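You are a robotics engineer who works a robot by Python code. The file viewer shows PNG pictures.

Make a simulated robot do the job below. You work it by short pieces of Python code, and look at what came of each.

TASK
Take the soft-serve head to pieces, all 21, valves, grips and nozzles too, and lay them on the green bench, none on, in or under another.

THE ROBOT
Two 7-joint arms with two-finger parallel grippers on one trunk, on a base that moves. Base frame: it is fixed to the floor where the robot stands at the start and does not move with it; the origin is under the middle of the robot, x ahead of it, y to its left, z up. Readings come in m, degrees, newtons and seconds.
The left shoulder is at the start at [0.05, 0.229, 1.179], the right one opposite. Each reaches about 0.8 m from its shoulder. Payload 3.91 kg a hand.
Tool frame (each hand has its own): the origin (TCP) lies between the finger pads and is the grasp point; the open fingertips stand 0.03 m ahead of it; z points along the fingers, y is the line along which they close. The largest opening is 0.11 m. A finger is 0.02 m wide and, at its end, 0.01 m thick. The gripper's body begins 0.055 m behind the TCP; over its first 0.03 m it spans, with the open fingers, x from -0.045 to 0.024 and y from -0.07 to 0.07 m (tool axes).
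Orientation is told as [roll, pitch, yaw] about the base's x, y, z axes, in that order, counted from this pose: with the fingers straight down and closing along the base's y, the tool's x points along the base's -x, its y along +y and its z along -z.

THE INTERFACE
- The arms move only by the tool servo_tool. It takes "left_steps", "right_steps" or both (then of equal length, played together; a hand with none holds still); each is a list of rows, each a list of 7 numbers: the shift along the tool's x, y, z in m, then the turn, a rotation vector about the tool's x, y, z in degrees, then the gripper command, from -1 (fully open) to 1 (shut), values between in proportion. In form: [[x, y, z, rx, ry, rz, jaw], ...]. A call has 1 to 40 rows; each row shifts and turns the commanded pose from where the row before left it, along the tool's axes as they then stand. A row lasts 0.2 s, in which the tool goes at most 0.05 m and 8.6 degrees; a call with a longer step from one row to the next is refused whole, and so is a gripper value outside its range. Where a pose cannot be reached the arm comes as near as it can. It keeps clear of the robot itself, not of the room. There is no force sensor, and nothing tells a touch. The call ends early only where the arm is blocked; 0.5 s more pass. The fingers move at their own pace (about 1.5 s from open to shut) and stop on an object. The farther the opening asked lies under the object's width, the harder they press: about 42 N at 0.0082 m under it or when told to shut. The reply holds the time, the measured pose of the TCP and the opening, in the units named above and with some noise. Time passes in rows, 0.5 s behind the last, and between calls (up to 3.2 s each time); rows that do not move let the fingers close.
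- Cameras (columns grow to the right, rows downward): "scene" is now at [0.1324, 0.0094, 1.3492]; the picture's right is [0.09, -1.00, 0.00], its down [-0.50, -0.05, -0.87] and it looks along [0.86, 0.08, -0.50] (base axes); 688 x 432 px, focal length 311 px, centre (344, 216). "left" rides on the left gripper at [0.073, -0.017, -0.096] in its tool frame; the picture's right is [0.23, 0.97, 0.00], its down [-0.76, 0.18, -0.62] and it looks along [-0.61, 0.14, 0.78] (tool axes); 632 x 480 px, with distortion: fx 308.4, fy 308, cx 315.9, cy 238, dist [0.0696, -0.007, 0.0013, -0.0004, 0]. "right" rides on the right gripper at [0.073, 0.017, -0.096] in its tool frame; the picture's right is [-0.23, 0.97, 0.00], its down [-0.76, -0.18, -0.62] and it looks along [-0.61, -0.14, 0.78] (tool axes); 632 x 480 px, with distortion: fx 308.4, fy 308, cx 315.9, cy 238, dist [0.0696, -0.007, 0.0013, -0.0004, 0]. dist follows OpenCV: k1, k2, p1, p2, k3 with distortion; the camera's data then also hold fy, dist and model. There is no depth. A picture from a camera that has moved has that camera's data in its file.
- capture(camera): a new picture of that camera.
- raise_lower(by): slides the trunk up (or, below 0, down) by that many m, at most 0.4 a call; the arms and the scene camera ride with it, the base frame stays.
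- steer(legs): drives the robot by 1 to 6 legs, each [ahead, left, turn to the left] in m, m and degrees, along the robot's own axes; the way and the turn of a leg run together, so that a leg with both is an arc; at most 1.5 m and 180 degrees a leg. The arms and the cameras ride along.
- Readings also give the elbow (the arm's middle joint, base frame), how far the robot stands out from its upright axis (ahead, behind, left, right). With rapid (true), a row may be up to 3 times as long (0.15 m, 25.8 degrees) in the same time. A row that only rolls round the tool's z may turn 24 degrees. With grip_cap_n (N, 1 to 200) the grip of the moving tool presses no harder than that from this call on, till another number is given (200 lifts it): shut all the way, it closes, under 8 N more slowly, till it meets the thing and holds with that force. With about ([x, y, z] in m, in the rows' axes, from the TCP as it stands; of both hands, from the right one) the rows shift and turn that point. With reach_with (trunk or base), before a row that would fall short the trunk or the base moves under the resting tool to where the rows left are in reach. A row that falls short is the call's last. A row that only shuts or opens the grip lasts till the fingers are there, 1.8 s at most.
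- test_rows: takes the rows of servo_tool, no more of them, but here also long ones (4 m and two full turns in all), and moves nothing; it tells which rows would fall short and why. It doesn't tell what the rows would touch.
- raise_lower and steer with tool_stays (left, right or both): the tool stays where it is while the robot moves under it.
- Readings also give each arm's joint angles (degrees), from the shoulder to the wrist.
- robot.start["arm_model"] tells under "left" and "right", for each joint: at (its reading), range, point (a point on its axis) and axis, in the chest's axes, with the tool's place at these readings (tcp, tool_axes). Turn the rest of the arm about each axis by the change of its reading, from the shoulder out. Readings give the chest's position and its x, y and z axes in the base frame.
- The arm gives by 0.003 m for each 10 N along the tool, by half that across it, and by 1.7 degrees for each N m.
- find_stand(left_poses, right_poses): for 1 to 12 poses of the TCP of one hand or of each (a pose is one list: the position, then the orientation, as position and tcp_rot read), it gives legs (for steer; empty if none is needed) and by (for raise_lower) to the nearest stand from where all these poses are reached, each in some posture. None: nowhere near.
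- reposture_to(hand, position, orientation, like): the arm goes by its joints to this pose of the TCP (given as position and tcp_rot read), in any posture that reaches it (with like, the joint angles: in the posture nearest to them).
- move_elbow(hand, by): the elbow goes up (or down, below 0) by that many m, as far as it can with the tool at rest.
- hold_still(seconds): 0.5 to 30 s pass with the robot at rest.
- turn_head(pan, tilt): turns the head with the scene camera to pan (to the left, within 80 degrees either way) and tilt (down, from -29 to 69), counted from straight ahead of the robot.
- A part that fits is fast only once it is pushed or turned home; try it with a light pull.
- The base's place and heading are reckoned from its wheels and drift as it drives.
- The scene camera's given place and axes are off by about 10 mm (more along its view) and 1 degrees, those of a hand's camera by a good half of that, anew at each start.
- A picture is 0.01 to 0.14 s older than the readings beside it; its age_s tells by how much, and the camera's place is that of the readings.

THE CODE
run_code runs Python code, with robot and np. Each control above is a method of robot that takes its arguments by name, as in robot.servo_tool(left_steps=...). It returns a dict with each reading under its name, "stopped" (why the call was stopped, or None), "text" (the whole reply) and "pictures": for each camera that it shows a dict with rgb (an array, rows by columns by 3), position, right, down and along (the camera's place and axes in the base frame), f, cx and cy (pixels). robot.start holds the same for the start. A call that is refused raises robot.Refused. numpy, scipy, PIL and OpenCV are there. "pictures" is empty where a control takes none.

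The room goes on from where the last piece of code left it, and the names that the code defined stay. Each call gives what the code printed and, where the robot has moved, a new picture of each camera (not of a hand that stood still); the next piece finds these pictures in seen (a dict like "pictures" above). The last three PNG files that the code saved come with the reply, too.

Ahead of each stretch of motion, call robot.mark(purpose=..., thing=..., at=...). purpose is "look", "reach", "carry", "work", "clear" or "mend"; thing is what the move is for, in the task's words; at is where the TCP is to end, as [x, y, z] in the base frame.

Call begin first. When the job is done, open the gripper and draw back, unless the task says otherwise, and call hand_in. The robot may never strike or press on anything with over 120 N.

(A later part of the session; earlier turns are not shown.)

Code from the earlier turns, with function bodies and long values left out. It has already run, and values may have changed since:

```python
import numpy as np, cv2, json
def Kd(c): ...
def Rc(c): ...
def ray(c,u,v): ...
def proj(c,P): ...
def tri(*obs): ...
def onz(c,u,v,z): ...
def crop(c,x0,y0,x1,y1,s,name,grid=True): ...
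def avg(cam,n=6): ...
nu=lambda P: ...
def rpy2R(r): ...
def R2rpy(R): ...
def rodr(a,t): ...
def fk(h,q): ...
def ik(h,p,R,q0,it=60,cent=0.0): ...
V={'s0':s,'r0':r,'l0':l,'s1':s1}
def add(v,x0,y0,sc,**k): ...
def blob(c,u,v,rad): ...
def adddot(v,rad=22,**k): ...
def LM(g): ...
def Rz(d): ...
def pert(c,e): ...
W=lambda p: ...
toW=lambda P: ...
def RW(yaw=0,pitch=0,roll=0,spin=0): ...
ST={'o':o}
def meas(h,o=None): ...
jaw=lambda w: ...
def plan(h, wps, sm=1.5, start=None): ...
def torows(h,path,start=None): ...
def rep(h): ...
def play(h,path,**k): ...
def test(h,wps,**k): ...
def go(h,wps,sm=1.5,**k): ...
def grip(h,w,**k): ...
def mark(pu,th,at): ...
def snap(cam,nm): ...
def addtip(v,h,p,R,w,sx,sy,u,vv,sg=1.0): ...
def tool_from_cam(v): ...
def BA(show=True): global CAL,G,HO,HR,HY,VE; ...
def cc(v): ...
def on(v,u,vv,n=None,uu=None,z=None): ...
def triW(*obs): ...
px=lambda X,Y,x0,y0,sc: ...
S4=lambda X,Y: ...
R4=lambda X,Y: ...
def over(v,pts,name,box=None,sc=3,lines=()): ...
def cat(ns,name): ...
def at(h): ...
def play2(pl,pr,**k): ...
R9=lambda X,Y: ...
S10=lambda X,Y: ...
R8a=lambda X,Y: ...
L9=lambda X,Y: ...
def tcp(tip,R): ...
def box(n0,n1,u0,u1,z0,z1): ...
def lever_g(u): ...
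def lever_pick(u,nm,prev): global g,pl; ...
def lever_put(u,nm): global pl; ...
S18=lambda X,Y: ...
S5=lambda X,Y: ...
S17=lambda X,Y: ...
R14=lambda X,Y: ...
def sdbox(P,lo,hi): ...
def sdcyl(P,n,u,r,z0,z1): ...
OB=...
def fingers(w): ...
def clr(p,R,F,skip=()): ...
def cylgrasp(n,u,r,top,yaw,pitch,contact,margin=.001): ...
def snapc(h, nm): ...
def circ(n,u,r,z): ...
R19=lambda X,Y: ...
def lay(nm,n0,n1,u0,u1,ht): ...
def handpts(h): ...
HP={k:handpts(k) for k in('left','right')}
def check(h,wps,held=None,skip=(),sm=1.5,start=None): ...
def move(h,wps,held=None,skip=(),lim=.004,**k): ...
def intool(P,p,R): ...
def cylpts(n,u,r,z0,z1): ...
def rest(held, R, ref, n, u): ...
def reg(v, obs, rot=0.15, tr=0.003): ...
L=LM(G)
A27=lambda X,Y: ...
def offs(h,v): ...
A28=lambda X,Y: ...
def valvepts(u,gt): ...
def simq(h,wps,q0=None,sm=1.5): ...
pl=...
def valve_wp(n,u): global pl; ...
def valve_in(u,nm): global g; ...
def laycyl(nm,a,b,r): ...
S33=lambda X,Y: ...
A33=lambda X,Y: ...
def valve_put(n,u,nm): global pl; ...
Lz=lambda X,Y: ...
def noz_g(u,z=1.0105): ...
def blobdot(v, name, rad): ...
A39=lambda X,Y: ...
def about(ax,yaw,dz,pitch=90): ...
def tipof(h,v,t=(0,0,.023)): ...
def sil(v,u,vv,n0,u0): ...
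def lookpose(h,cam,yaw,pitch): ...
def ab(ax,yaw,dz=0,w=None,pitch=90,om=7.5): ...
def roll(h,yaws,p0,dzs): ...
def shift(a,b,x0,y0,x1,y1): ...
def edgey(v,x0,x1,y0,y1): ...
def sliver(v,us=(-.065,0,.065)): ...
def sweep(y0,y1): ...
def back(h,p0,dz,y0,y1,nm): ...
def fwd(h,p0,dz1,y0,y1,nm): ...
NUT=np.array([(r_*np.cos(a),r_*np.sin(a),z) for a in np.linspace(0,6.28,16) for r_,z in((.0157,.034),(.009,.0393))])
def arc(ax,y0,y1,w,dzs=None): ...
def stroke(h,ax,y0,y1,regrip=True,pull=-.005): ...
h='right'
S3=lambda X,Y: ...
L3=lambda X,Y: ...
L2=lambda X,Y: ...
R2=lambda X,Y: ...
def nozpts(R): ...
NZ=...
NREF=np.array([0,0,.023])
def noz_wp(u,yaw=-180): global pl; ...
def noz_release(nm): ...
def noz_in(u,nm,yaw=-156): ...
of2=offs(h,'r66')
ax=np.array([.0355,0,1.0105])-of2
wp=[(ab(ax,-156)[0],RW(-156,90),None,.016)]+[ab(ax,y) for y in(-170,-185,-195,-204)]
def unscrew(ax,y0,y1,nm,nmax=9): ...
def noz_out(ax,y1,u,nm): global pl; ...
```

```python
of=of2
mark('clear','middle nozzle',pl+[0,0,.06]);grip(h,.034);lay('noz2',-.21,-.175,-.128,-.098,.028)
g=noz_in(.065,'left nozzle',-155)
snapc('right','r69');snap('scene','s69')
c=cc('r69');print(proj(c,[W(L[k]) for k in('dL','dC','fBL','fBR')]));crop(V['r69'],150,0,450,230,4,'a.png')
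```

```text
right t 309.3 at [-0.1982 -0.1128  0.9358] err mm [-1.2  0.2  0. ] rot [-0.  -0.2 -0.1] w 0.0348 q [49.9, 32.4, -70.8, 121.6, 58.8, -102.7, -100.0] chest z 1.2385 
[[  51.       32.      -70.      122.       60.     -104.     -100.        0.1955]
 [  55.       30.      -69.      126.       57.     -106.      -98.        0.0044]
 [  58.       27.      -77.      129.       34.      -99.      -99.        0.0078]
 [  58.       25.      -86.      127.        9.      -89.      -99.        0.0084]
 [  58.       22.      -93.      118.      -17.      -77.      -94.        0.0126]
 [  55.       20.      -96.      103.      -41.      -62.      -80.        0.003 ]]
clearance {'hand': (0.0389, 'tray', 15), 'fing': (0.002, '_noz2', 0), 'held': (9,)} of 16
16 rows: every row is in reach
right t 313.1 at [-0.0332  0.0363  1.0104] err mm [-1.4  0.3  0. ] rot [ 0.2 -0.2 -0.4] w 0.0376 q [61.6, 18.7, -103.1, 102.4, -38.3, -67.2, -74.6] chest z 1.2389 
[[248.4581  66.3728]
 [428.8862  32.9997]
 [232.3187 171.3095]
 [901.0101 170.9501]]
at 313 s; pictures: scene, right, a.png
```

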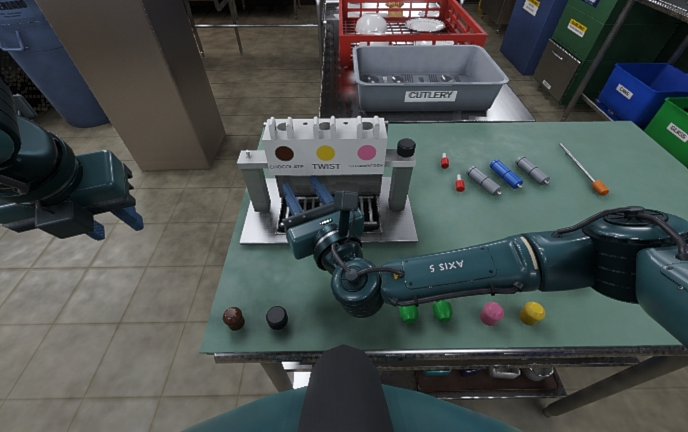

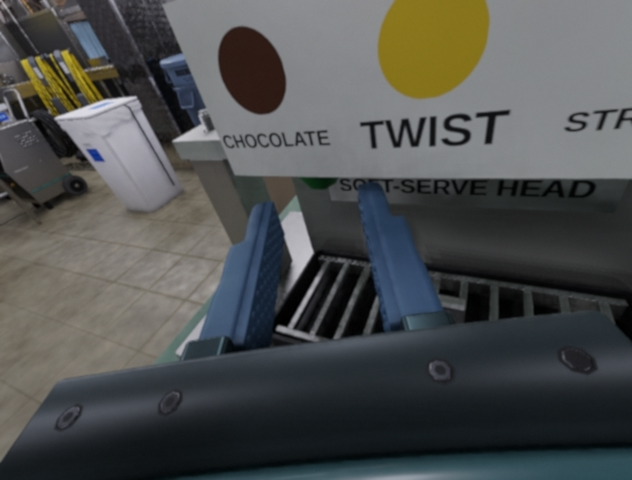

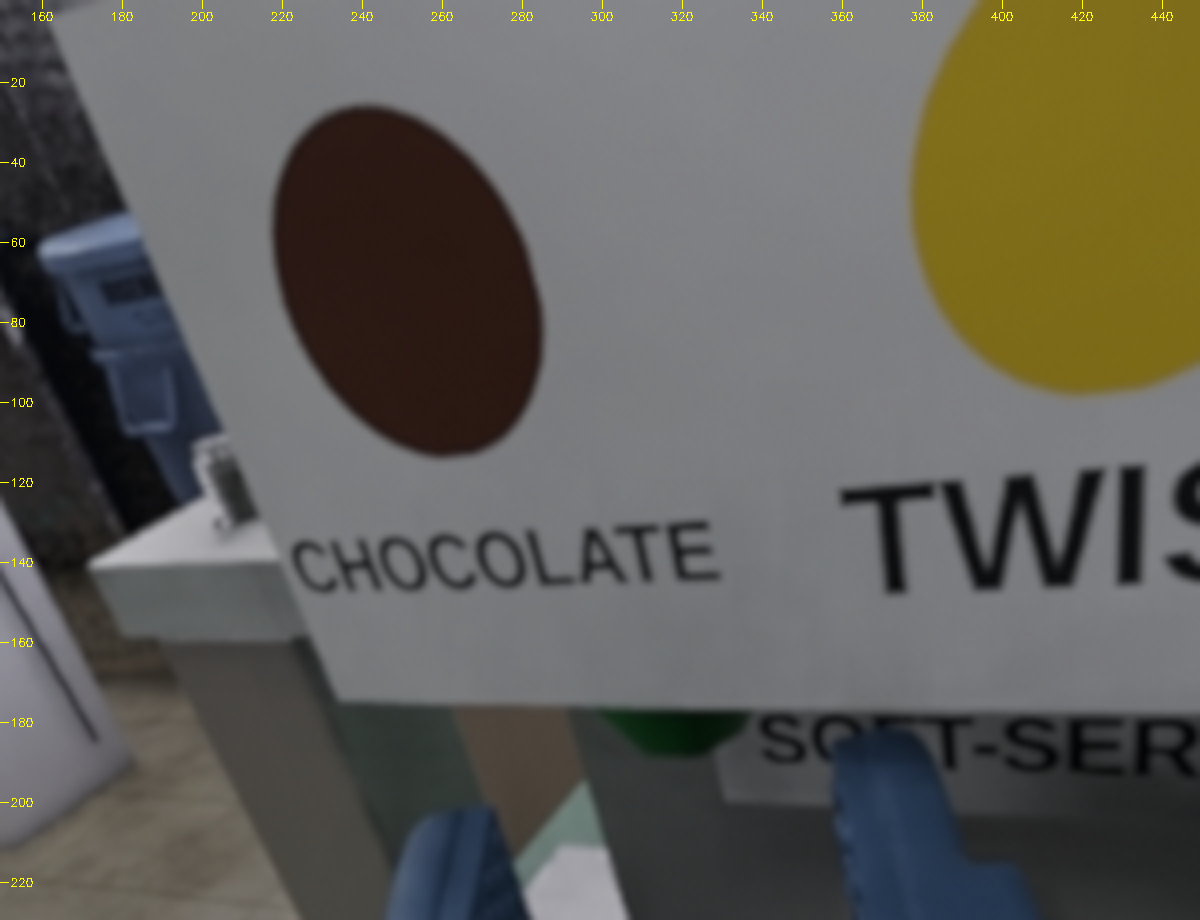

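```python
reg('r69',[blobdot('r69','dL',60),(L['fBL'],*px(336,701,150,0,4)),(L['fTL'],162,3.5)]);of2=offs(h,'r69');print(of2)
ax=np.array([.0355,.065,1.0105])-(of2+of)/2
wp=[(ab(ax,-155)[0],RW(-155,90),None,.016)]+[ab(ax,y) for y in(-170,-185,-195,-204)]
q=simq(h,wp);print(q[-3:]);t=test(h,wp);check(h,wp,skip=['nozL'])
assert 'every' in t['text'] and abs(of2-of).max()<.0025 and q[-1,5]>-113
unscrew(ax,-155,-204,'left nozzle')
snapc('right','r70');crop(V['r70'],100,150,540,380,3,'a.png')
```

```text
r69 camera shift mm [-1.1 -0.8  2.7] rot [ 0.02  0.05 -0.07] res [-0.2 -0.3  0.7  0.1 -0.4  0.2]
[-0.0016 -0.0027 -0.    ]
[[  56.      -12.      -93.       65.      -32.      -96.      -81.        0.0287]
 [  55.      -18.      -91.       56.      -32.      -99.      -80.        0.0339]
 [  55.      -20.      -91.       53.      -32.     -100.      -79.        0.0059]]
12 rows: every row is in reach
clearance {'hand': (0.0112, 'body', 3), 'fing': (0.0036, 'earL', 11), 'held': (9,)} of 12
Traceback (most recent call last):
  File "code98", line 6, in <module>
    assert 'every' in t['text'] and abs(of2-of).max()<.0025 and q[-1,5]>-113
           ^^^^^^^^^^^^^^^^^^^^^^^^^^^^^^^^^^^^^^^^^^^^^^^^^^^^^^^^^^^^^^^^^
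AssertionError
at 313 s; pictures: scene
```

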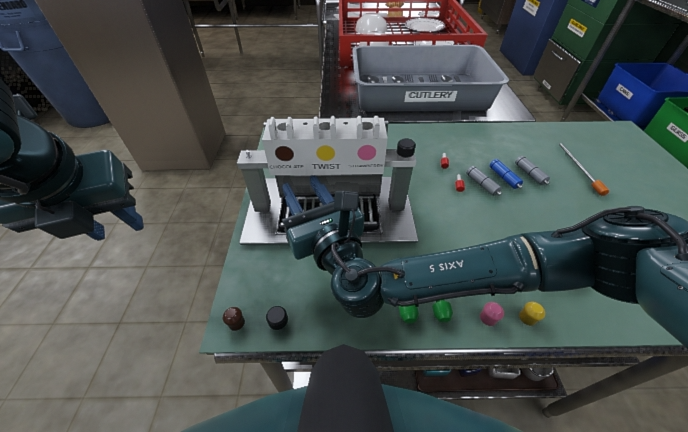

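```python
unscrew(ax,-155,-204,'left nozzle')
snapc('right','r70');crop(V['r70'],100,150,540,380,3,'a.png')
```

```text
right t 314.7 at [0.014  0.0563 1.0102] err mm [-0.8 -1.2 -0.2] rot [ 0.2 -0.2  0.2] w 0.0365 q [64.1, 13.8, -101.8, 91.1, -36.5, -60.2, -71.1] chest z 1.2386 
right t 315.3 at [0.0153 0.0568 1.0095] err mm [ 0.4 -0.8 -0.9] rot [ 0.1 -0.2 -0.1] w 0.0264 q [64.0, 13.7, -101.8, 90.9, -36.5, -60.3, -71.0] chest z 1.2386 
right t 317.1 at [0.0142 0.0746 1.0091] err mm [-0.5 -2.   3.7] rot [-0.2 -0.7 -0.5] w 0.0264 q [54.3, -20.3, -90.3, 51.4, -33.0, -99.5, -79.1] chest z 1.2387 
49 3.7
right t 322.0 at [0.0144 0.0748 1.0093] err mm [-0.2 -1.9  3.9] rot [-0.2 -0.6 -0.4] w 0.0264 q [54.5, -20.2, -90.4, 51.6, -32.7, -99.6, -79.3] chest z 1.2388 
98 3.9
right t 326.8 at [0.0142 0.0749 1.0091] err mm [-0.5 -1.7  3.7] rot [-0.2 -0.6 -0.2] w 0.0264 q [54.3, -20.1, -90.3, 51.8, -33.0, -99.5, -79.3] chest z 1.2388 
147 3.7
right t 331.3 at [0.0146 0.0754 1.009 ] err mm [-0.1 -1.2  3.6] rot [-0.2 -0.6 -0.3] w 0.0262 q [54.4, -20.2, -90.3, 51.7, -32.8, -99.7, -79.3] chest z 1.2381 
196 3.6
right t 336.1 at [0.015  0.0751 1.0091] err mm [ 0.3 -1.6  3.7] rot [-0.3 -0.7 -0. ] w 0.0262 q [54.6, -20.0, -90.6, 52.2, -32.6, -99.6, -79.3] chest z 1.2379 
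245 3.7
right t 340.8 at [0.0127 0.0754 1.0049] err mm [-2.  -1.2 -0.5] rot [-0.1 -0.3 -0.1] w 0.0262 q [53.6, -20.3, -90.3, 51.3, -33.3, -99.3, -78.9] chest z 1.2393 
294 -0.5
at 341 s; pictures: scene, right, a.png
```

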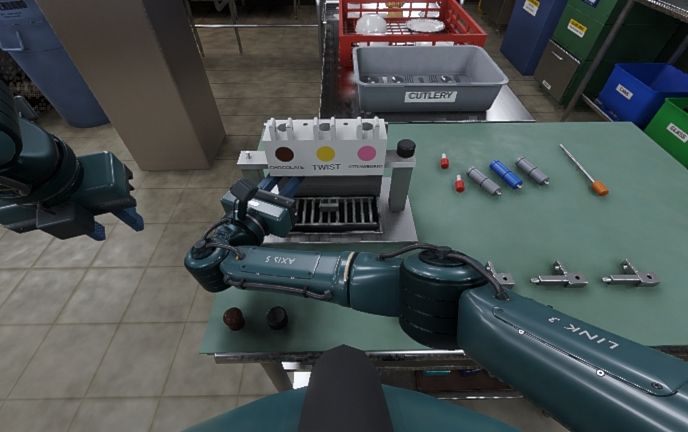

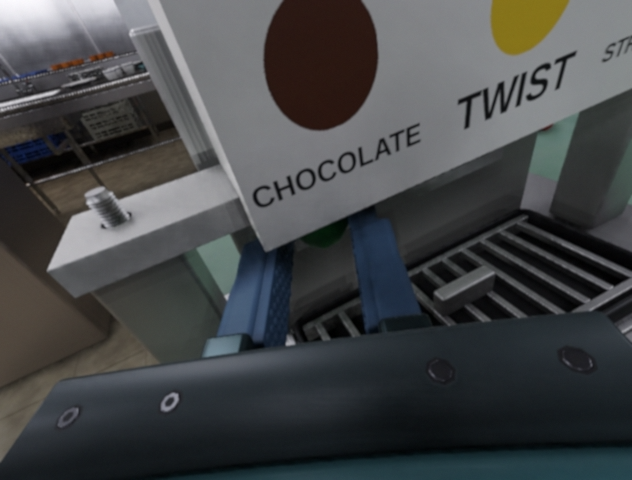

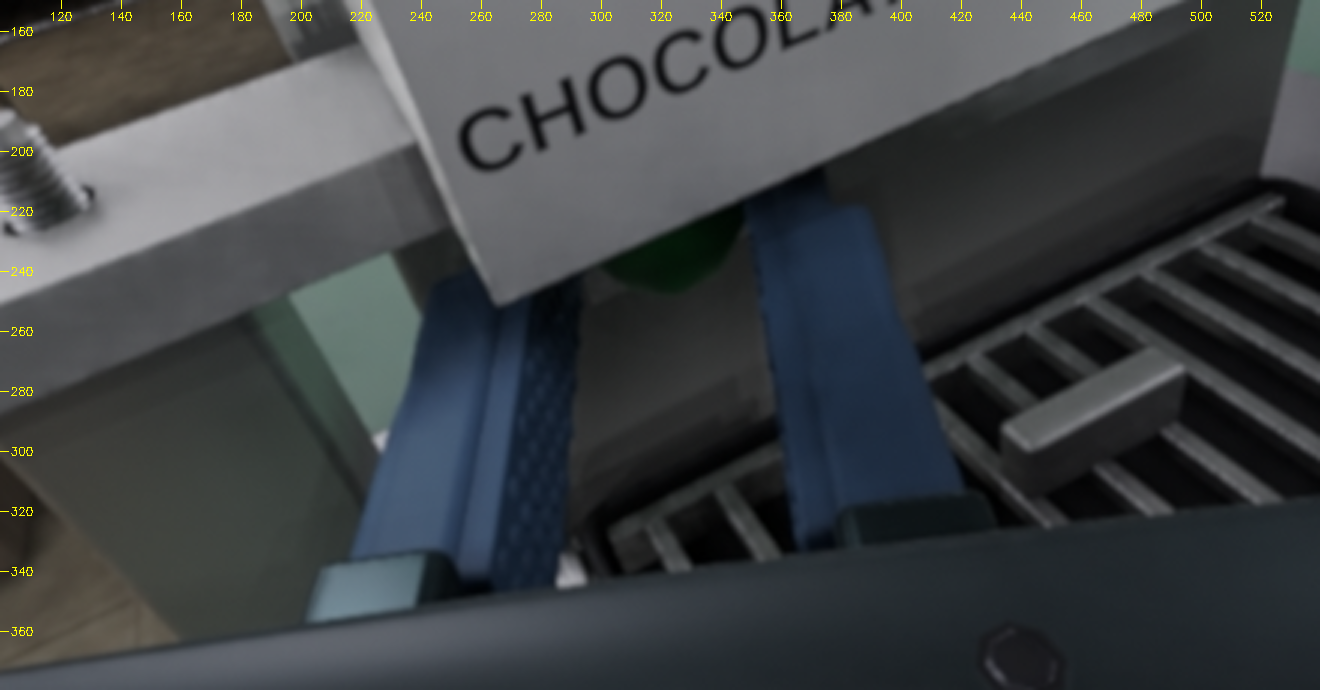

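```python
del OB['nozL']
noz_out(ax,-204,-.048,'left nozzle')
snapc('right','r71')
crop(V['r70'],100,10,240,190,6,'a.png');crop(V['r49'],360,0,460,170,6,'b.png');cat(['a.png','b.png'],'c.png')
```

```text
lowest part/finger -0.037 -0.03
[0.002, 0.0076, 0.0099, 0.0096, 0.0142, 0.0287, 0.0399, 0.0526, 0.066, 0.0759, 0.0787, 0.0735]
[[  54.      -21.      -90.       51.      -33.      -99.      -79.        0.0384]
 [  52.      -12.      -94.       68.      -35.     -100.      -81.        0.0689]
 [  52.        1.      -95.       98.      -29.     -101.      -89.        0.0267]
 [  49.        7.      -83.      114.       -8.     -106.      -99.        0.0095]
 [  45.        8.      -70.      119.       13.     -114.     -104.        0.0065]
 [  52.       14.      -68.      119.       46.     -115.      -95.        0.0007]
 [  48.       18.      -67.      115.       55.     -111.      -98.        0.0029]
 [  47.       18.      -68.      114.       53.     -109.      -99.        0.0118]]
clearance {'hand': (0.0088, '_gb', 2), 'fing': (0.0094, 'wall', 0), 'held': (9,)} of 22
22 rows: every row is in reach
right t 345.6 at [-0.1975 -0.0485  0.9378] err mm [-0.5 -0.5  2. ] rot [ 0.  -0.3  0.1] w 0.0262 q [58.1, 21.4, -79.7, 114.6, 61.8, -99.6, -91.9] chest z 1.2385
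at 346 s; pictures: scene, right, c.png
```

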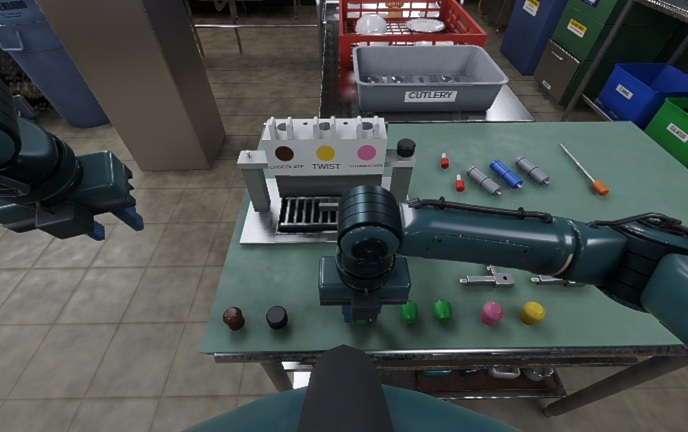

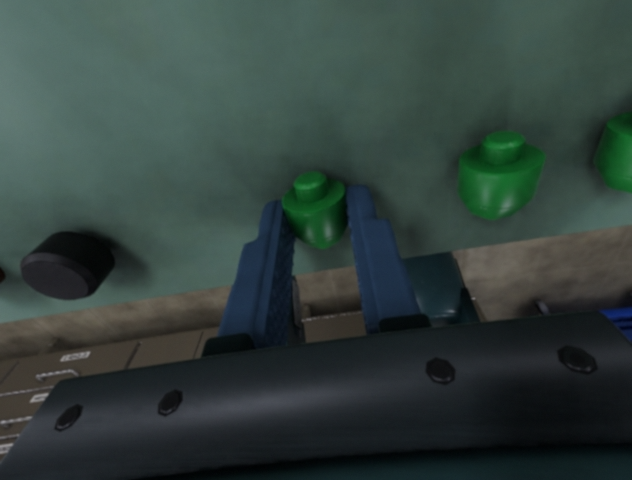

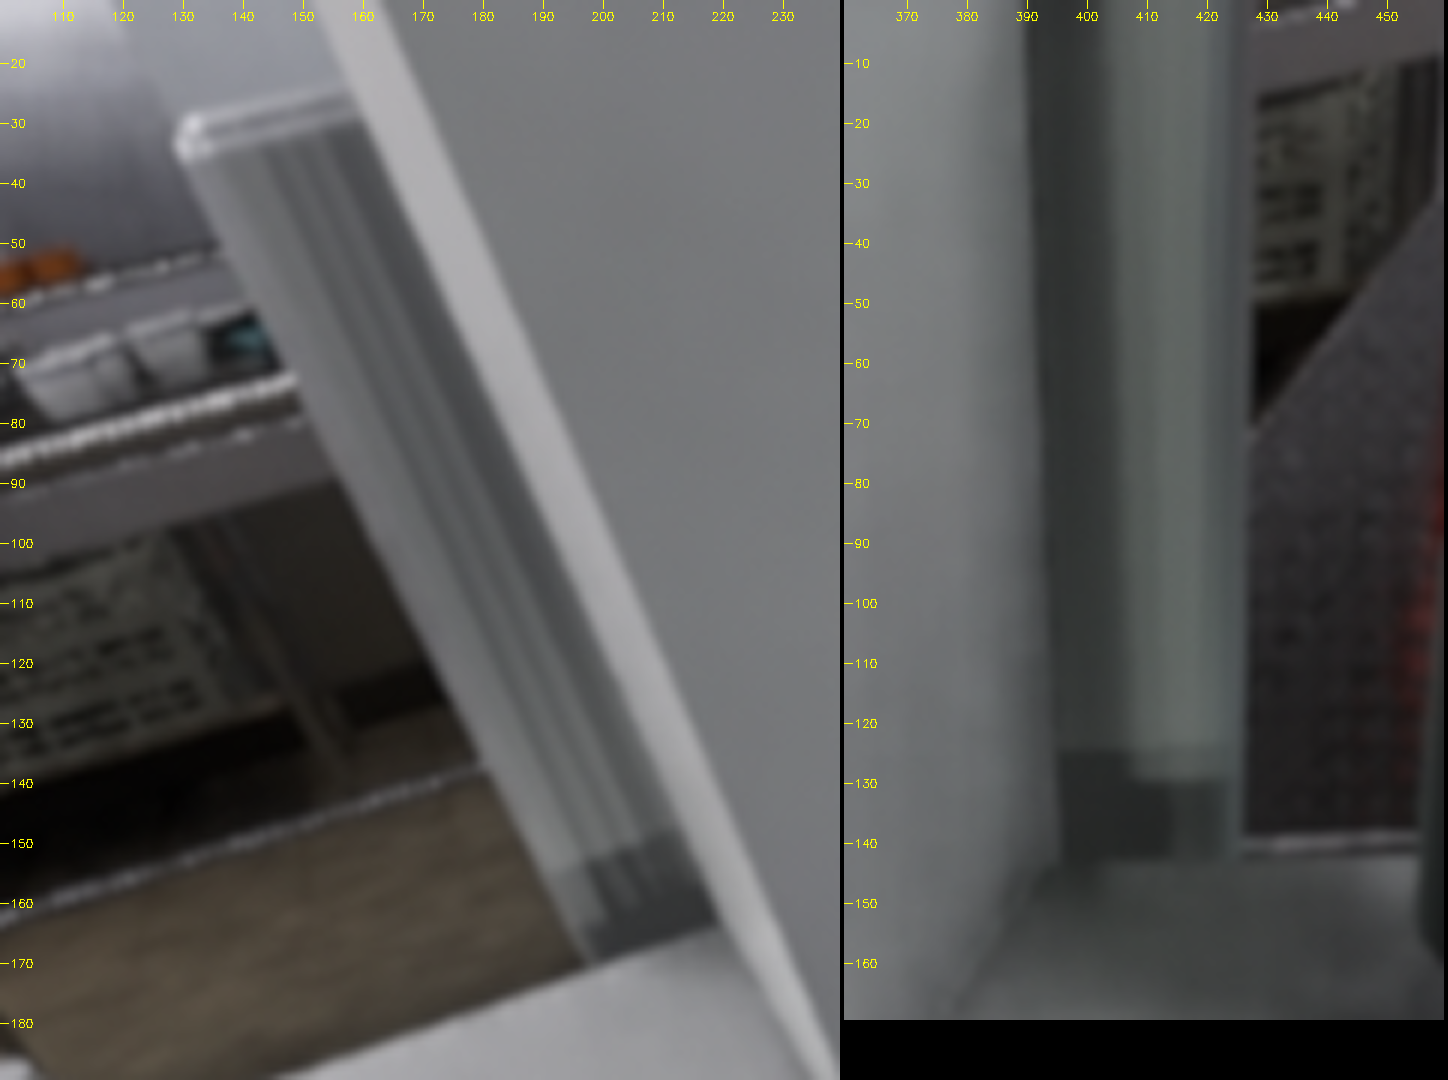

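```python
mark('clear','left nozzle',pl+[0,0,.06]);grip(h,.034);lay('noz3',-.21,-.175,-.063,-.033,.028)
gn=np.array([.0356,-.135,1.0745])-[0,-.0012,0]
wp=[(pl+[0,0,.05],None,None,.025),([-.15,-.09,1.08],RW(-280),.04,.04,20),([-.05,-.14,1.14],RW(-390),None,.04,20),(gn+[0,0,.06],RW(-470),None,.035,20),(gn+[0,0,.03],None,None,.02)]
q=simq(h,wp);print(q[::3],q[-1]);check(h,wp,skip=['_noz3'])
```

```text
right t 346.2 at [-0.1978 -0.0487  0.9345] err mm [-0.8 -0.7 -1.3] rot [ 0.  -0.3  0.1] w 0.0342 q [57.9, 21.5, -80.0, 114.5, 61.3, -99.4, -91.9] chest z 1.2387 
[[  59.       21.      -79.      115.       63.     -101.      -91.        0.0004]
 [  62.       20.      -70.      117.       70.     -109.      -68.        0.0058]
 [  66.       22.      -62.      115.       77.     -115.      -14.        0.0454]
 [  74.       25.      -61.      107.       81.     -115.       36.        0.0106]
 [  80.       26.      -61.       95.       82.     -115.       83.        0.0076]
 [  82.       21.      -61.       78.       76.     -114.      129.        0.0071]
 [  81.       16.      -61.       67.       71.     -110.      155.        0.0017]] [  81.       16.      -61.       67.       71.     -110.      155.        0.0498]
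clearance {'hand': (0.0415, 'lugR', 19), 'fing': (0.014, 'nutR', 19), 'held': (9,)} of 20
at 346 s; pictures: scene, right
```

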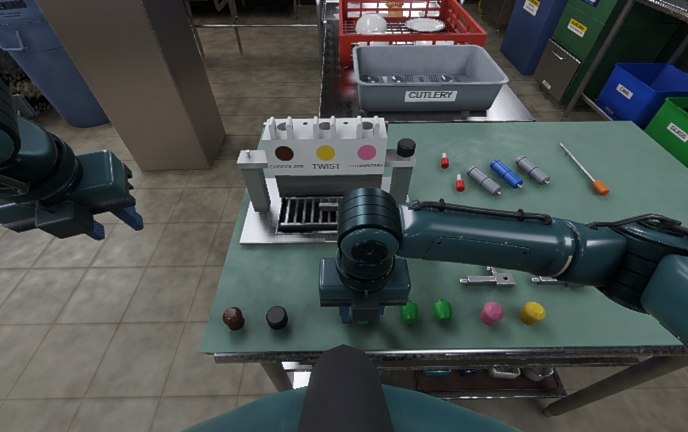

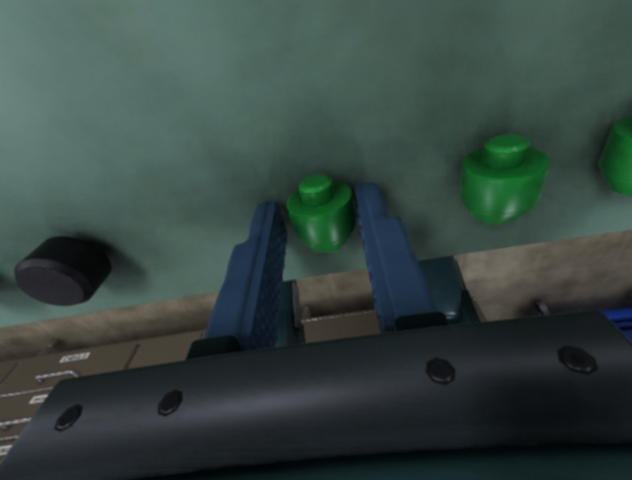

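```python
wp=[(pl+[0,0,.05],None,None,.025),([-.15,-.09,1.08],RW(-280),.04,.035,18),([-.05,-.14,1.14],RW(-390),None,.035,18),(gn+[0,0,.06],RW(-468),None,.03,18),(gn+[0,0,.03],None,None,.02)]
t=test(h,wp);assert 'every' in t['text']
mark('reach','right hand nut',gn)
go(h,wp,rapid=True)
snapc('right','r72');snap('scene','s72');over('r72',[],'a.png',(200,60,460,280),4,[circ(.0356,-.135,.0135,1.0604),circ(.0356,-.135,.0155,1.042)]+box(0,.057,-.095,-.06,1.0245,1.0947))
```

```text
22 rows: every row is in reach
right t 351.4 at [ 0.0341 -0.1342  1.1037] err mm [-1.5 -0.4 -0.8] rot [ 0.2 -0.2 -0.1] w 0.0402 q [93.1, 20.6, -85.2, 68.0, 90.5, -96.2, 155.6] chest z 1.2412
at 351 s; pictures: scene, right, a.png
```

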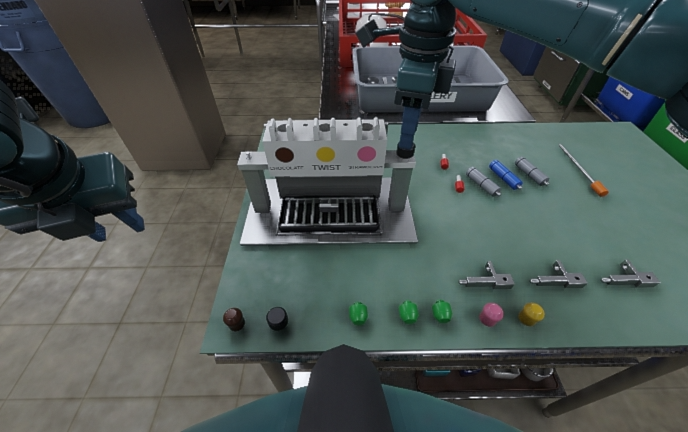

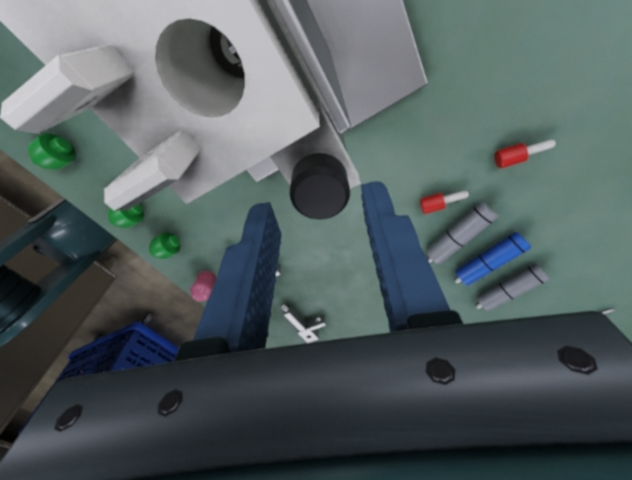

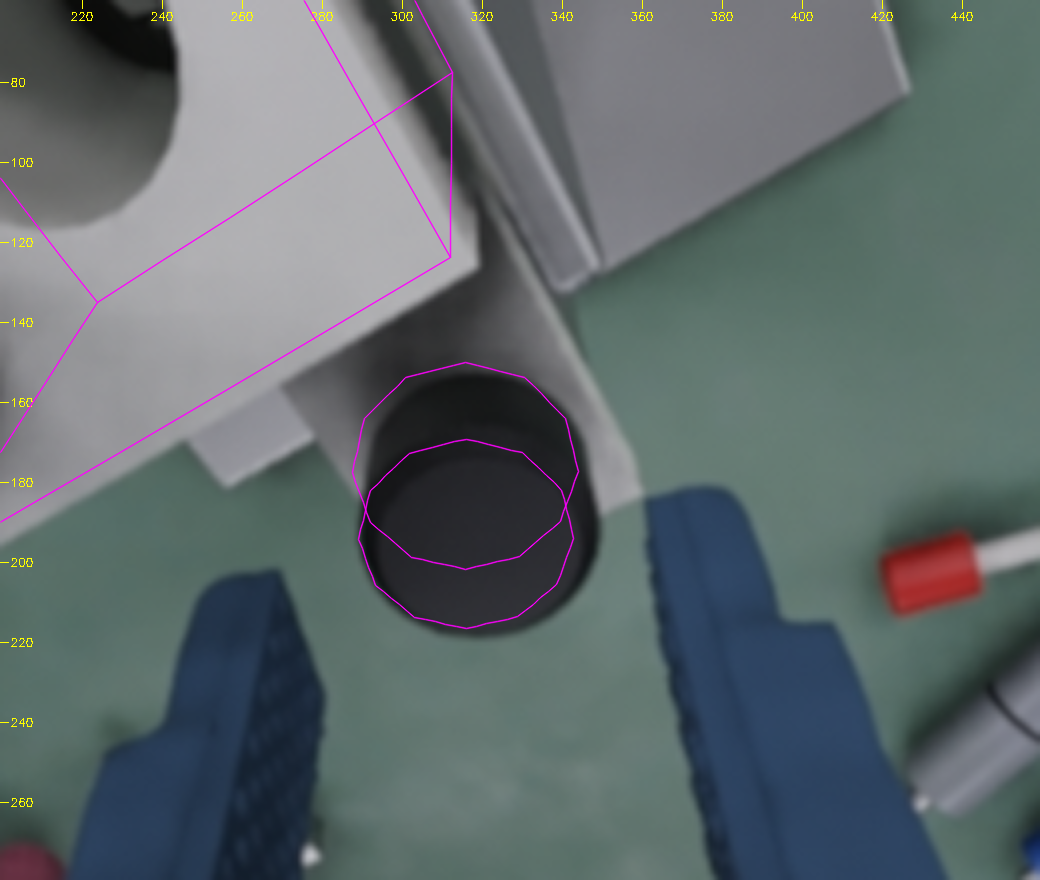

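```python
print(gn, at(h), list(OB.keys()))
c_=on('r72',*px(480,545,200,60,4),z=1.0604); print(c_)
snap('scene','s80'); snapc('right','r80')
from PIL import Image
Image.fromarray(V['s80']['rgb']).resize((1376,864),Image.LANCZOS).save('a.png')
Image.fromarray(V['r80']['rgb']).resize((1264,960),Image.LANCZOS).save('b.png')
```

```text
[ 0.0356 -0.1338  1.0745] [ 0.0356 -0.1338  1.1045] ['body', 'wall', 'lugR', 'lugC', 'lugL', 'bench', 'plate', 'tray', 'postR', 'earR', 'nutR', 'postL', 'earL', '_gp', '_gy', '_gb', '_lev0', '_lev1', '_lev2', '_pin', '_plug1', '_plug2', '_v1', '_v2', '_v3', 'studL', '_nutL', '_noz1', '_noz2', '_noz3']
[ 0.0367 -0.1367  1.0604]
at 351 s; pictures: a.png, b.png
```

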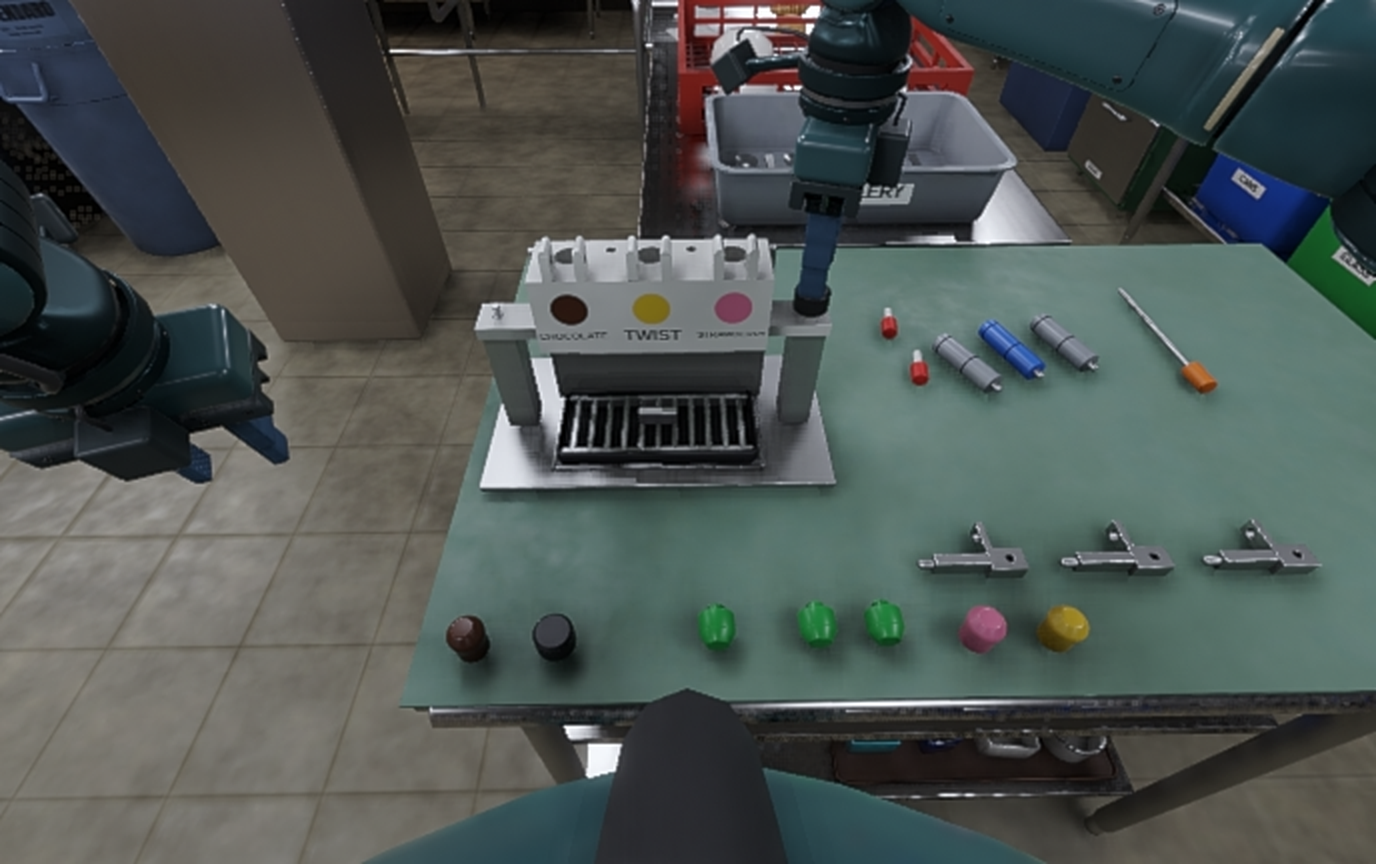

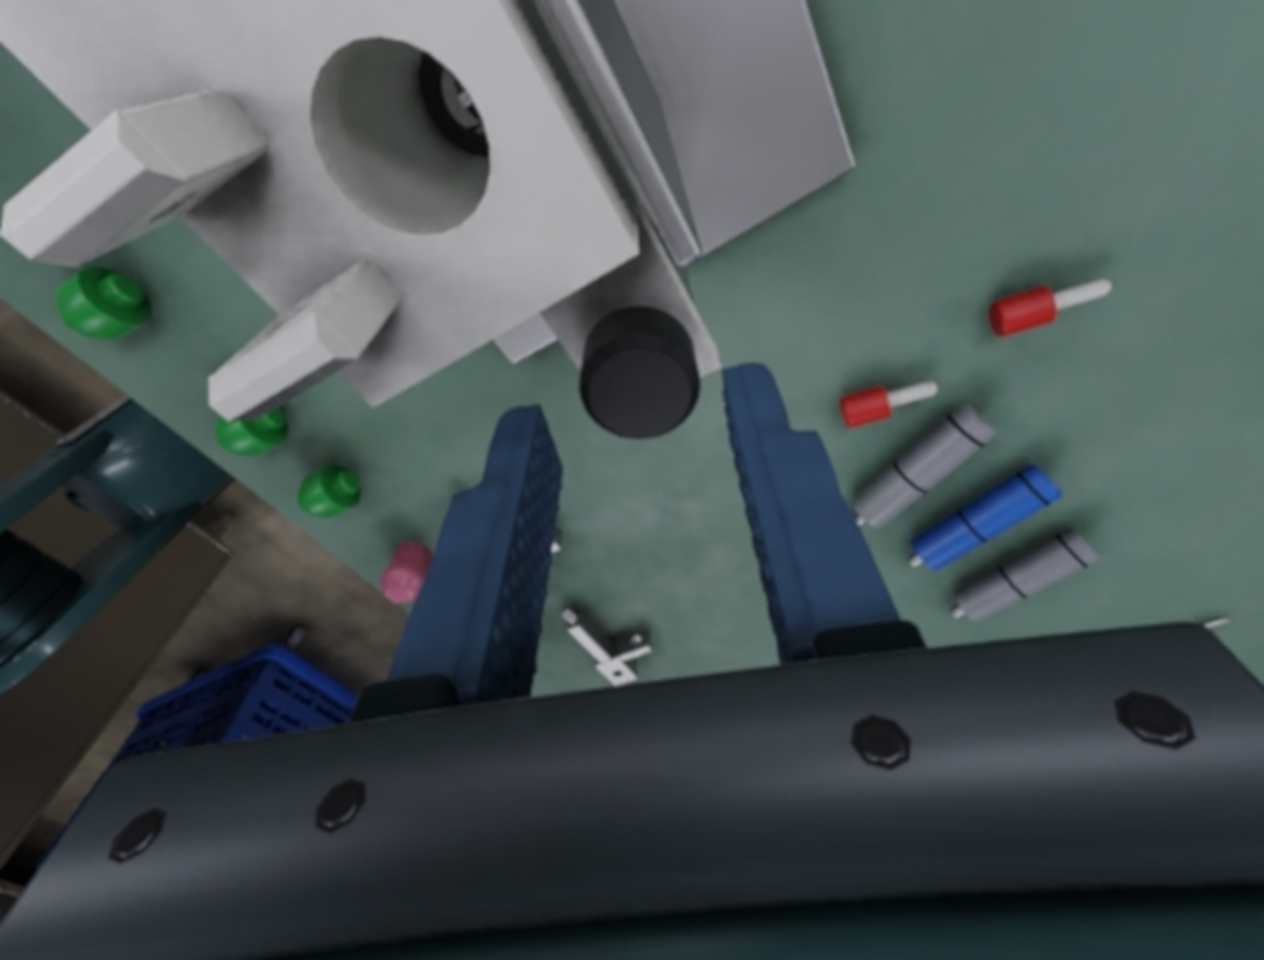

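```python
print(NUT.min(0),NUT.max(0))
```

```text
[-0.0154 -0.0156  0.034 ] [0.0157 0.0156 0.0393]
at 351 s; pictures: none, as the robot has not moved
```

```python
over('r80',[[0.0356,-0.1338,1.0604],[0.0367,-0.1367,1.0604]],'a.png',box=(260,120,400,250),sc=7,lines=[circ(0.0356,-0.135,0.0158,1.0604),circ(0.0356,-0.135,0.0158,1.0365)])
over('s80',[[0.0356,-0.135,1.0604]],'b.png',box=(370,120,440,190),sc=12,lines=[circ(0.0356,-0.135,0.0158,1.0604),circ(0.0356,-0.135,0.0158,1.0365)])
print(toW(meas(h)[0]))
```

```text
[ 0.0341 -0.1342  1.1037]
at 351 s; pictures: a.png, b.png
```

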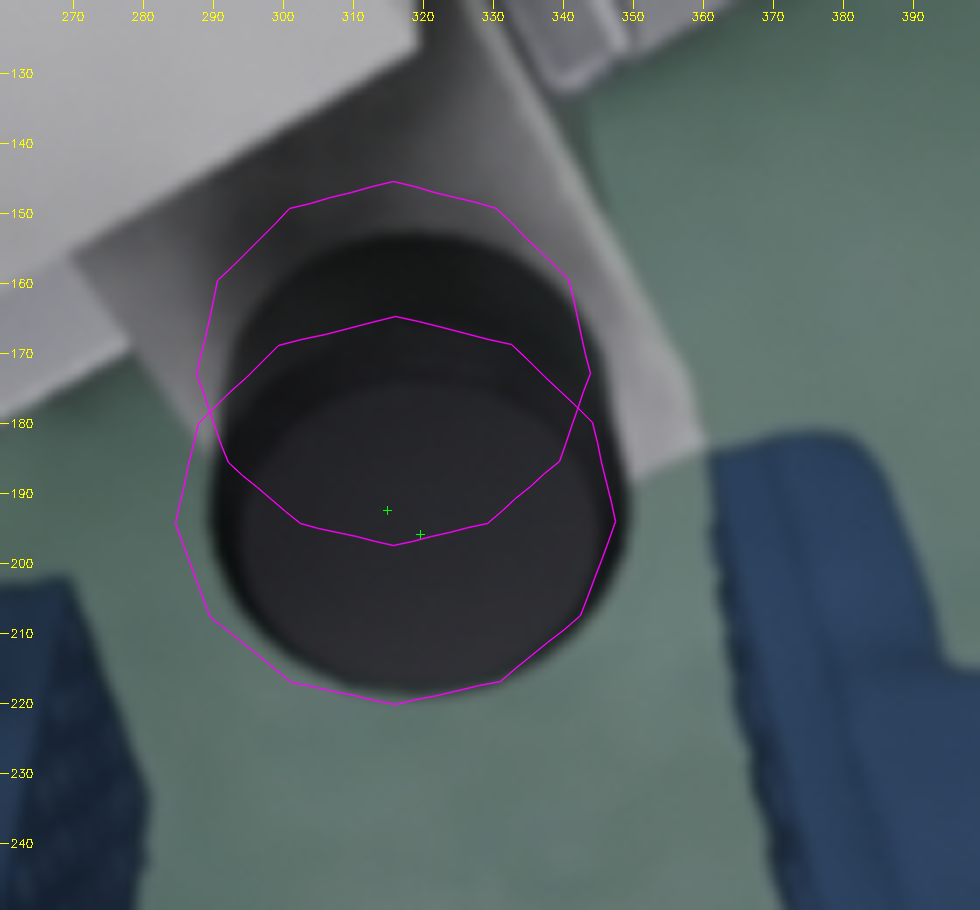

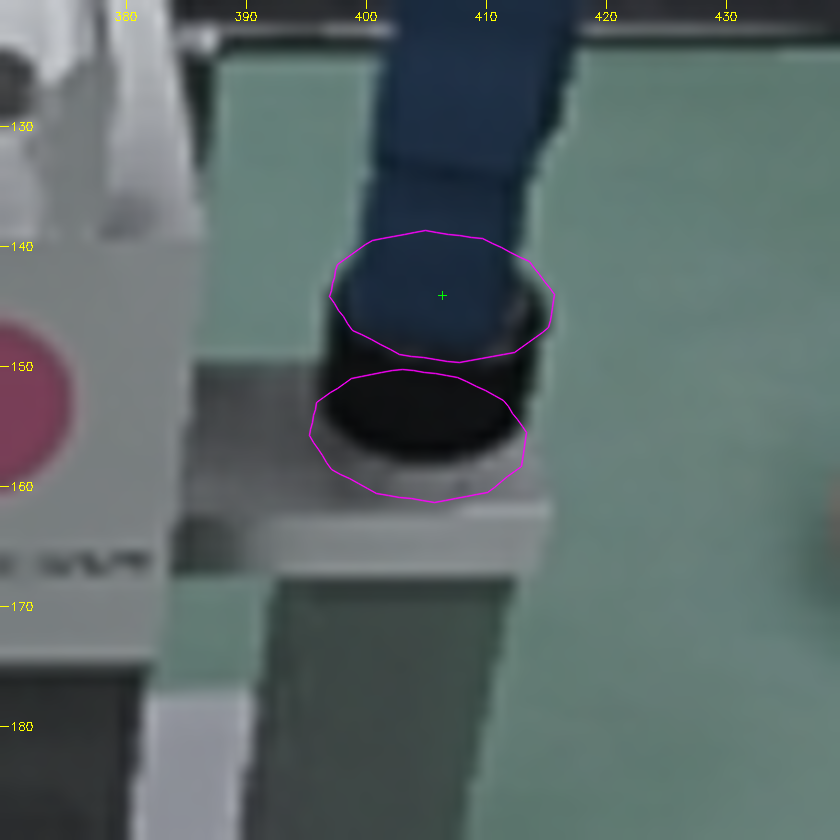

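```python
gn=np.array([0.0366,-0.1358,1.0745])
mark('reach','right nut',gn)
move(h,[(gn,RW(-468),0.04,0.012)],skip=('nutR',))
grip(h,0)
print(simq(h,[(gn,RW(-468+k*40),None) for k in range(1,9)])[::4])
```

```text
clearance {'hand': (0.0195, 'lugR', 4), 'fing': (0.0075, 'earR', 4), 'held': (9,)} of 5
5 rows: every row is in reach
right t 352.8 at [ 0.0359 -0.1375  1.0741] err mm [-0.7 -1.7 -0.4] rot [ 0.1 -0.3 -0. ] w 0.0402 q [90.1, 21.2, -85.9, 68.6, 88.5, -93.6, 155.4] chest z 1.2412 
right t 353.3 at [ 0.0356 -0.1355  1.0733] err mm [-1.   0.3 -1.2] rot [ 0.2 -0.2 -0. ] w 0.0294 q [90.1, 21.2, -85.9, 68.6, 88.6, -93.6, 155.4] chest z 1.2412 
[[  90.       20.      -86.       67.       89.      -94.      152.        0.0871]
 [  90.       20.      -86.       67.       89.      -94.      122.        0.075 ]
 [  91.       20.      -86.       67.       89.      -94.       91.        0.0748]
 [  91.       20.      -86.       67.       89.      -94.       61.        0.0747]
 [  91.       20.      -87.       67.       89.      -94.       30.        0.0747]
 [  91.       20.      -87.       67.       89.      -94.       -1.        0.0748]
 [  91.       20.      -87.       67.       89.      -94.      -32.        0.0749]
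 [  91.       20.      -87.       67.       89.      -93.      -63.        0.075 ]
 [  91.       20.      -87.       67.       89.      -93.      -94.        0.0752]
 [  91.       20.      -87.       67.       89.      -93.     -125.        0.0753]
 [  91.       20.      -87.       67.       90.      -93.     -155.        0.0753]]
at 353 s; pictures: scene, right
```

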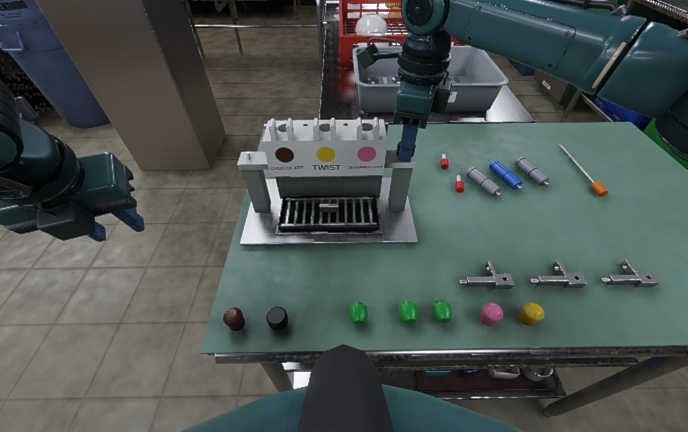

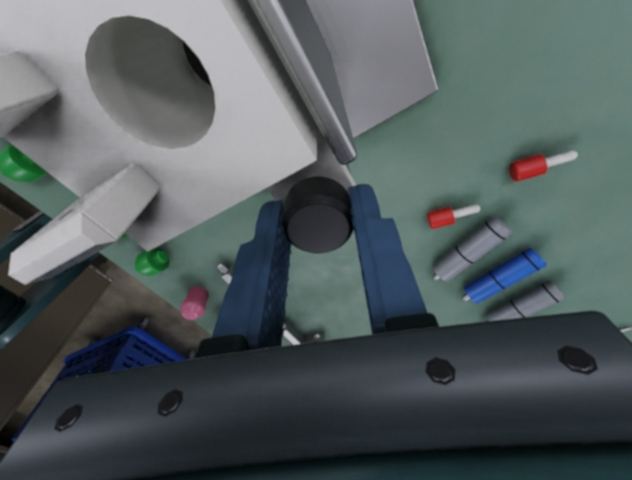

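```python
print(robot.start['arm_model']['right'].keys() if hasattr(robot.start['arm_model']['right'],'keys') else '')
dm=[(clr(gn,RW(y),HP[h],('nutR',)),clr(gn,RW(y),fingers(.038),('nutR','earR'))) for y in range(-468,-140,10)]
print(min(d[0] for d in dm),min(d[1] for d in dm))
fwd(h,gn,0.0015,-468,-144,'right nut')
```

```text
dict_keys(['at', 'range', 'point', 'axis', 'slides', 'tcp', 'tool_axes', 'A', 'P'])
(np.float64(0.008999999999999897), 'lugR') (np.float64(-0.0006998733756385447), 'wall')
right t 356.9 at [ 0.034  -0.1341  1.0751] err mm [-2.6  1.7 -0.9] rot [-0.2  0.1  0.2] w 0.0292 q [91.2, 20.9, -86.7, 68.5, 89.7, -94.1, -168.6] chest z 1.2357
at 357 s; pictures: scene, right
```

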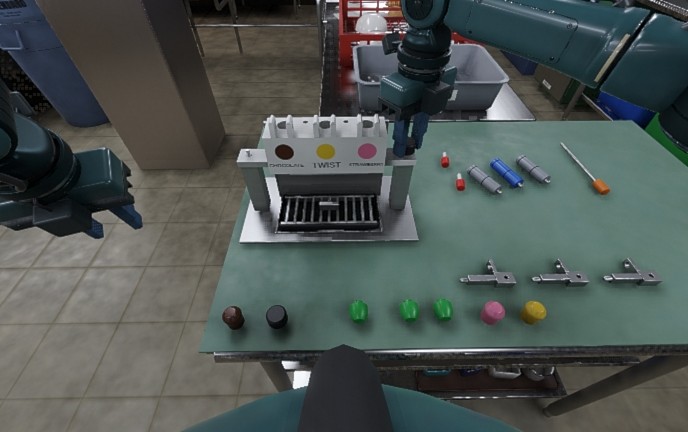

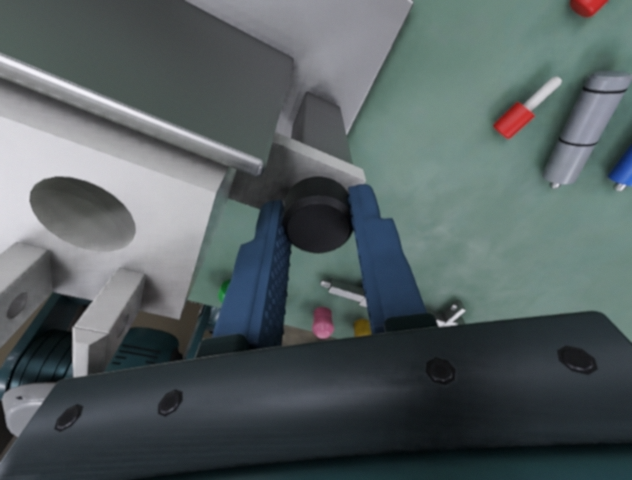

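```python
print(robot.start['arm_model']['right']['range'])
g=np.array([[n,u,z] for n in np.arange(0.04,0.14,.001) for u in np.arange(-.13,-.08,.001) for z in (1.05,1.08,1.09,1.1)])
for k in('wall','body'):
    d=OB[k](g);ins=g[d<=0];print(k,ins.min(0),ins.max(0))
for y in range(-468,-140,20): print(y,clr(np.array([.0355,-.135,1.0757]),RW(y),fingers(.038),('nutR','earR')),clr(np.array([.0355,-.135,1.0757]),RW(y),fingers(.036),('nutR','earR')))
snapc('right','r81')
over('r81',[],'a.png',box=(100,20,480,300),sc=3,lines=[[[0.059,-.097,1.09],[0.064,-.097,1.09],[0.064,0,1.09]],[[0,-.095,1.0947],[0.057,-.095,1.0947],[0.057,0,1.0947]]])
```

```text
[[-66.0, 170.0], [-23.0, 147.0], [-147.0, 147.0], [2.0, 144.0], [-164.0, 164.0], [-115.0, 115.0], [-172.0, 172.0]]
wall [ 0.059 -0.11   1.05 ] [ 0.064 -0.081  1.09 ]
body [ 0.04  -0.095  1.05 ] [ 0.057 -0.081  1.09 ]
-468 (np.float64(0.01956913216902767), 'body') (np.float64(0.019878149163402623), 'body')
-448 (np.float64(0.01345764250460304), 'wall') (np.float64(0.013490820962256733), 'wall')
-428 (np.float64(0.002602866669590892), 'wall') (np.float64(0.002977473263006805), 'wall')
-408 (np.float64(0.0004541593506218818), 'wall') (np.float64(0.001410885477683339), 'wall')
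-388 (np.float64(8.582277062012256e-05), 'wall') (np.float64(0.0009687703634790462), 'wall')
-368 (np.float64(0.005067621716454251), 'body') (np.float64(0.006057889785195808), 'body')
-348 (np.float64(0.00475553834161091), 'body') (np.float64(0.005733685942344718), 'body')
-328 (np.float64(0.005771822075464159), 'body') (np.float64(0.006619870171620579), 'body')
-308 (np.float64(0.01091652922112217), 'body') (np.float64(0.011532190696447842), 'body')
-288 (np.float64(0.01956913216902767), 'body') (np.float64(0.019878149163402623), 'body')
-268 (np.float64(0.01345764250460304), 'wall') (np.float64(0.013490820962256733), 'wall')
-248 (np.float64(0.002602866669590906), 'wall') (np.float64(0.002977473263006819), 'wall')
-228 (np.float64(0.00045415935062187966), 'wall') (np.float64(0.0014108854776833347), 'wall')
-208 (np.float64(8.582277062013643e-05), 'wall') (np.float64(0.0009687703634790601), 'wall')
-188 (np.float64(0.005067621716454251), 'body') (np.float64(0.006057889785195822), 'body')
-168 (np.float64(0.00475553834161091), 'body') (np.float64(0.005733685942344718), 'body')
-148 (np.float64(0.005771822075464145), 'body') (np.float64(0.006619870171620579), 'body')
at 357 s; pictures: a.png
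```

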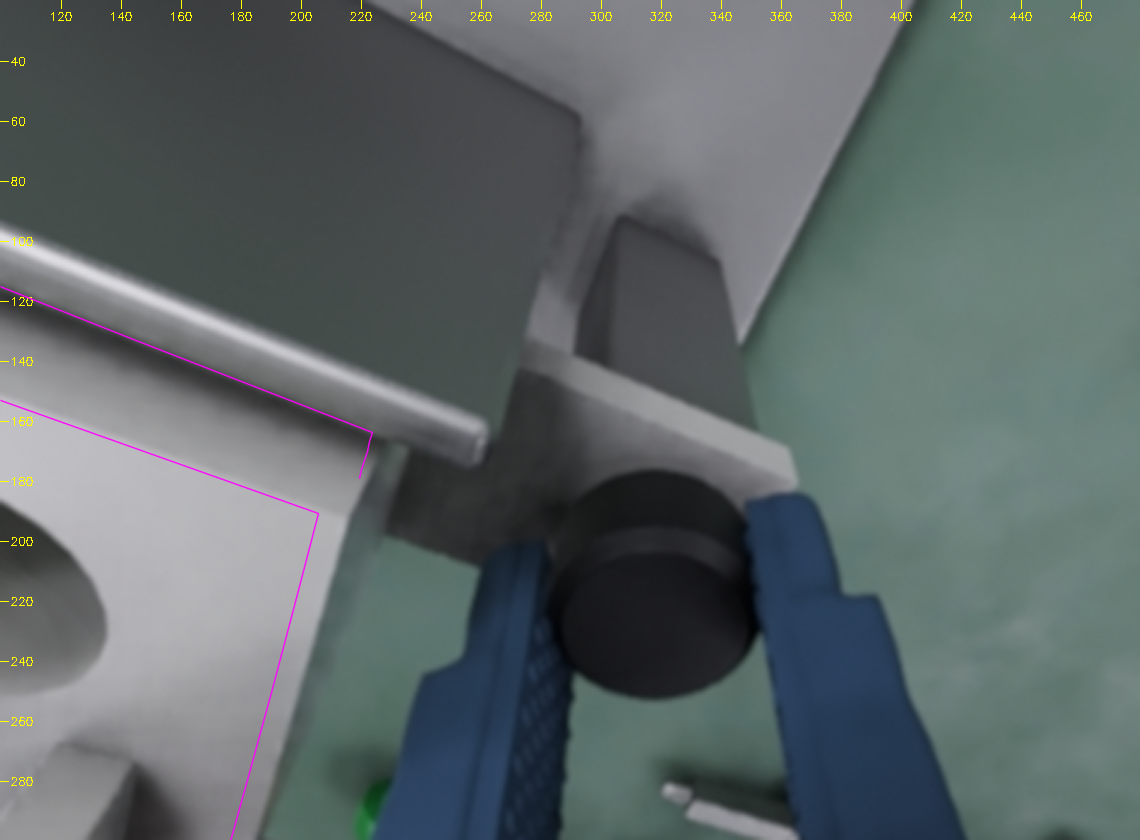

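```python
crop(cc('r80'),290,80,380,170,9,'a.png'); crop(cc('r81'),200,130,290,220,9,'b.png')
```

```text
at 357 s; pictures: a.png, b.png
```

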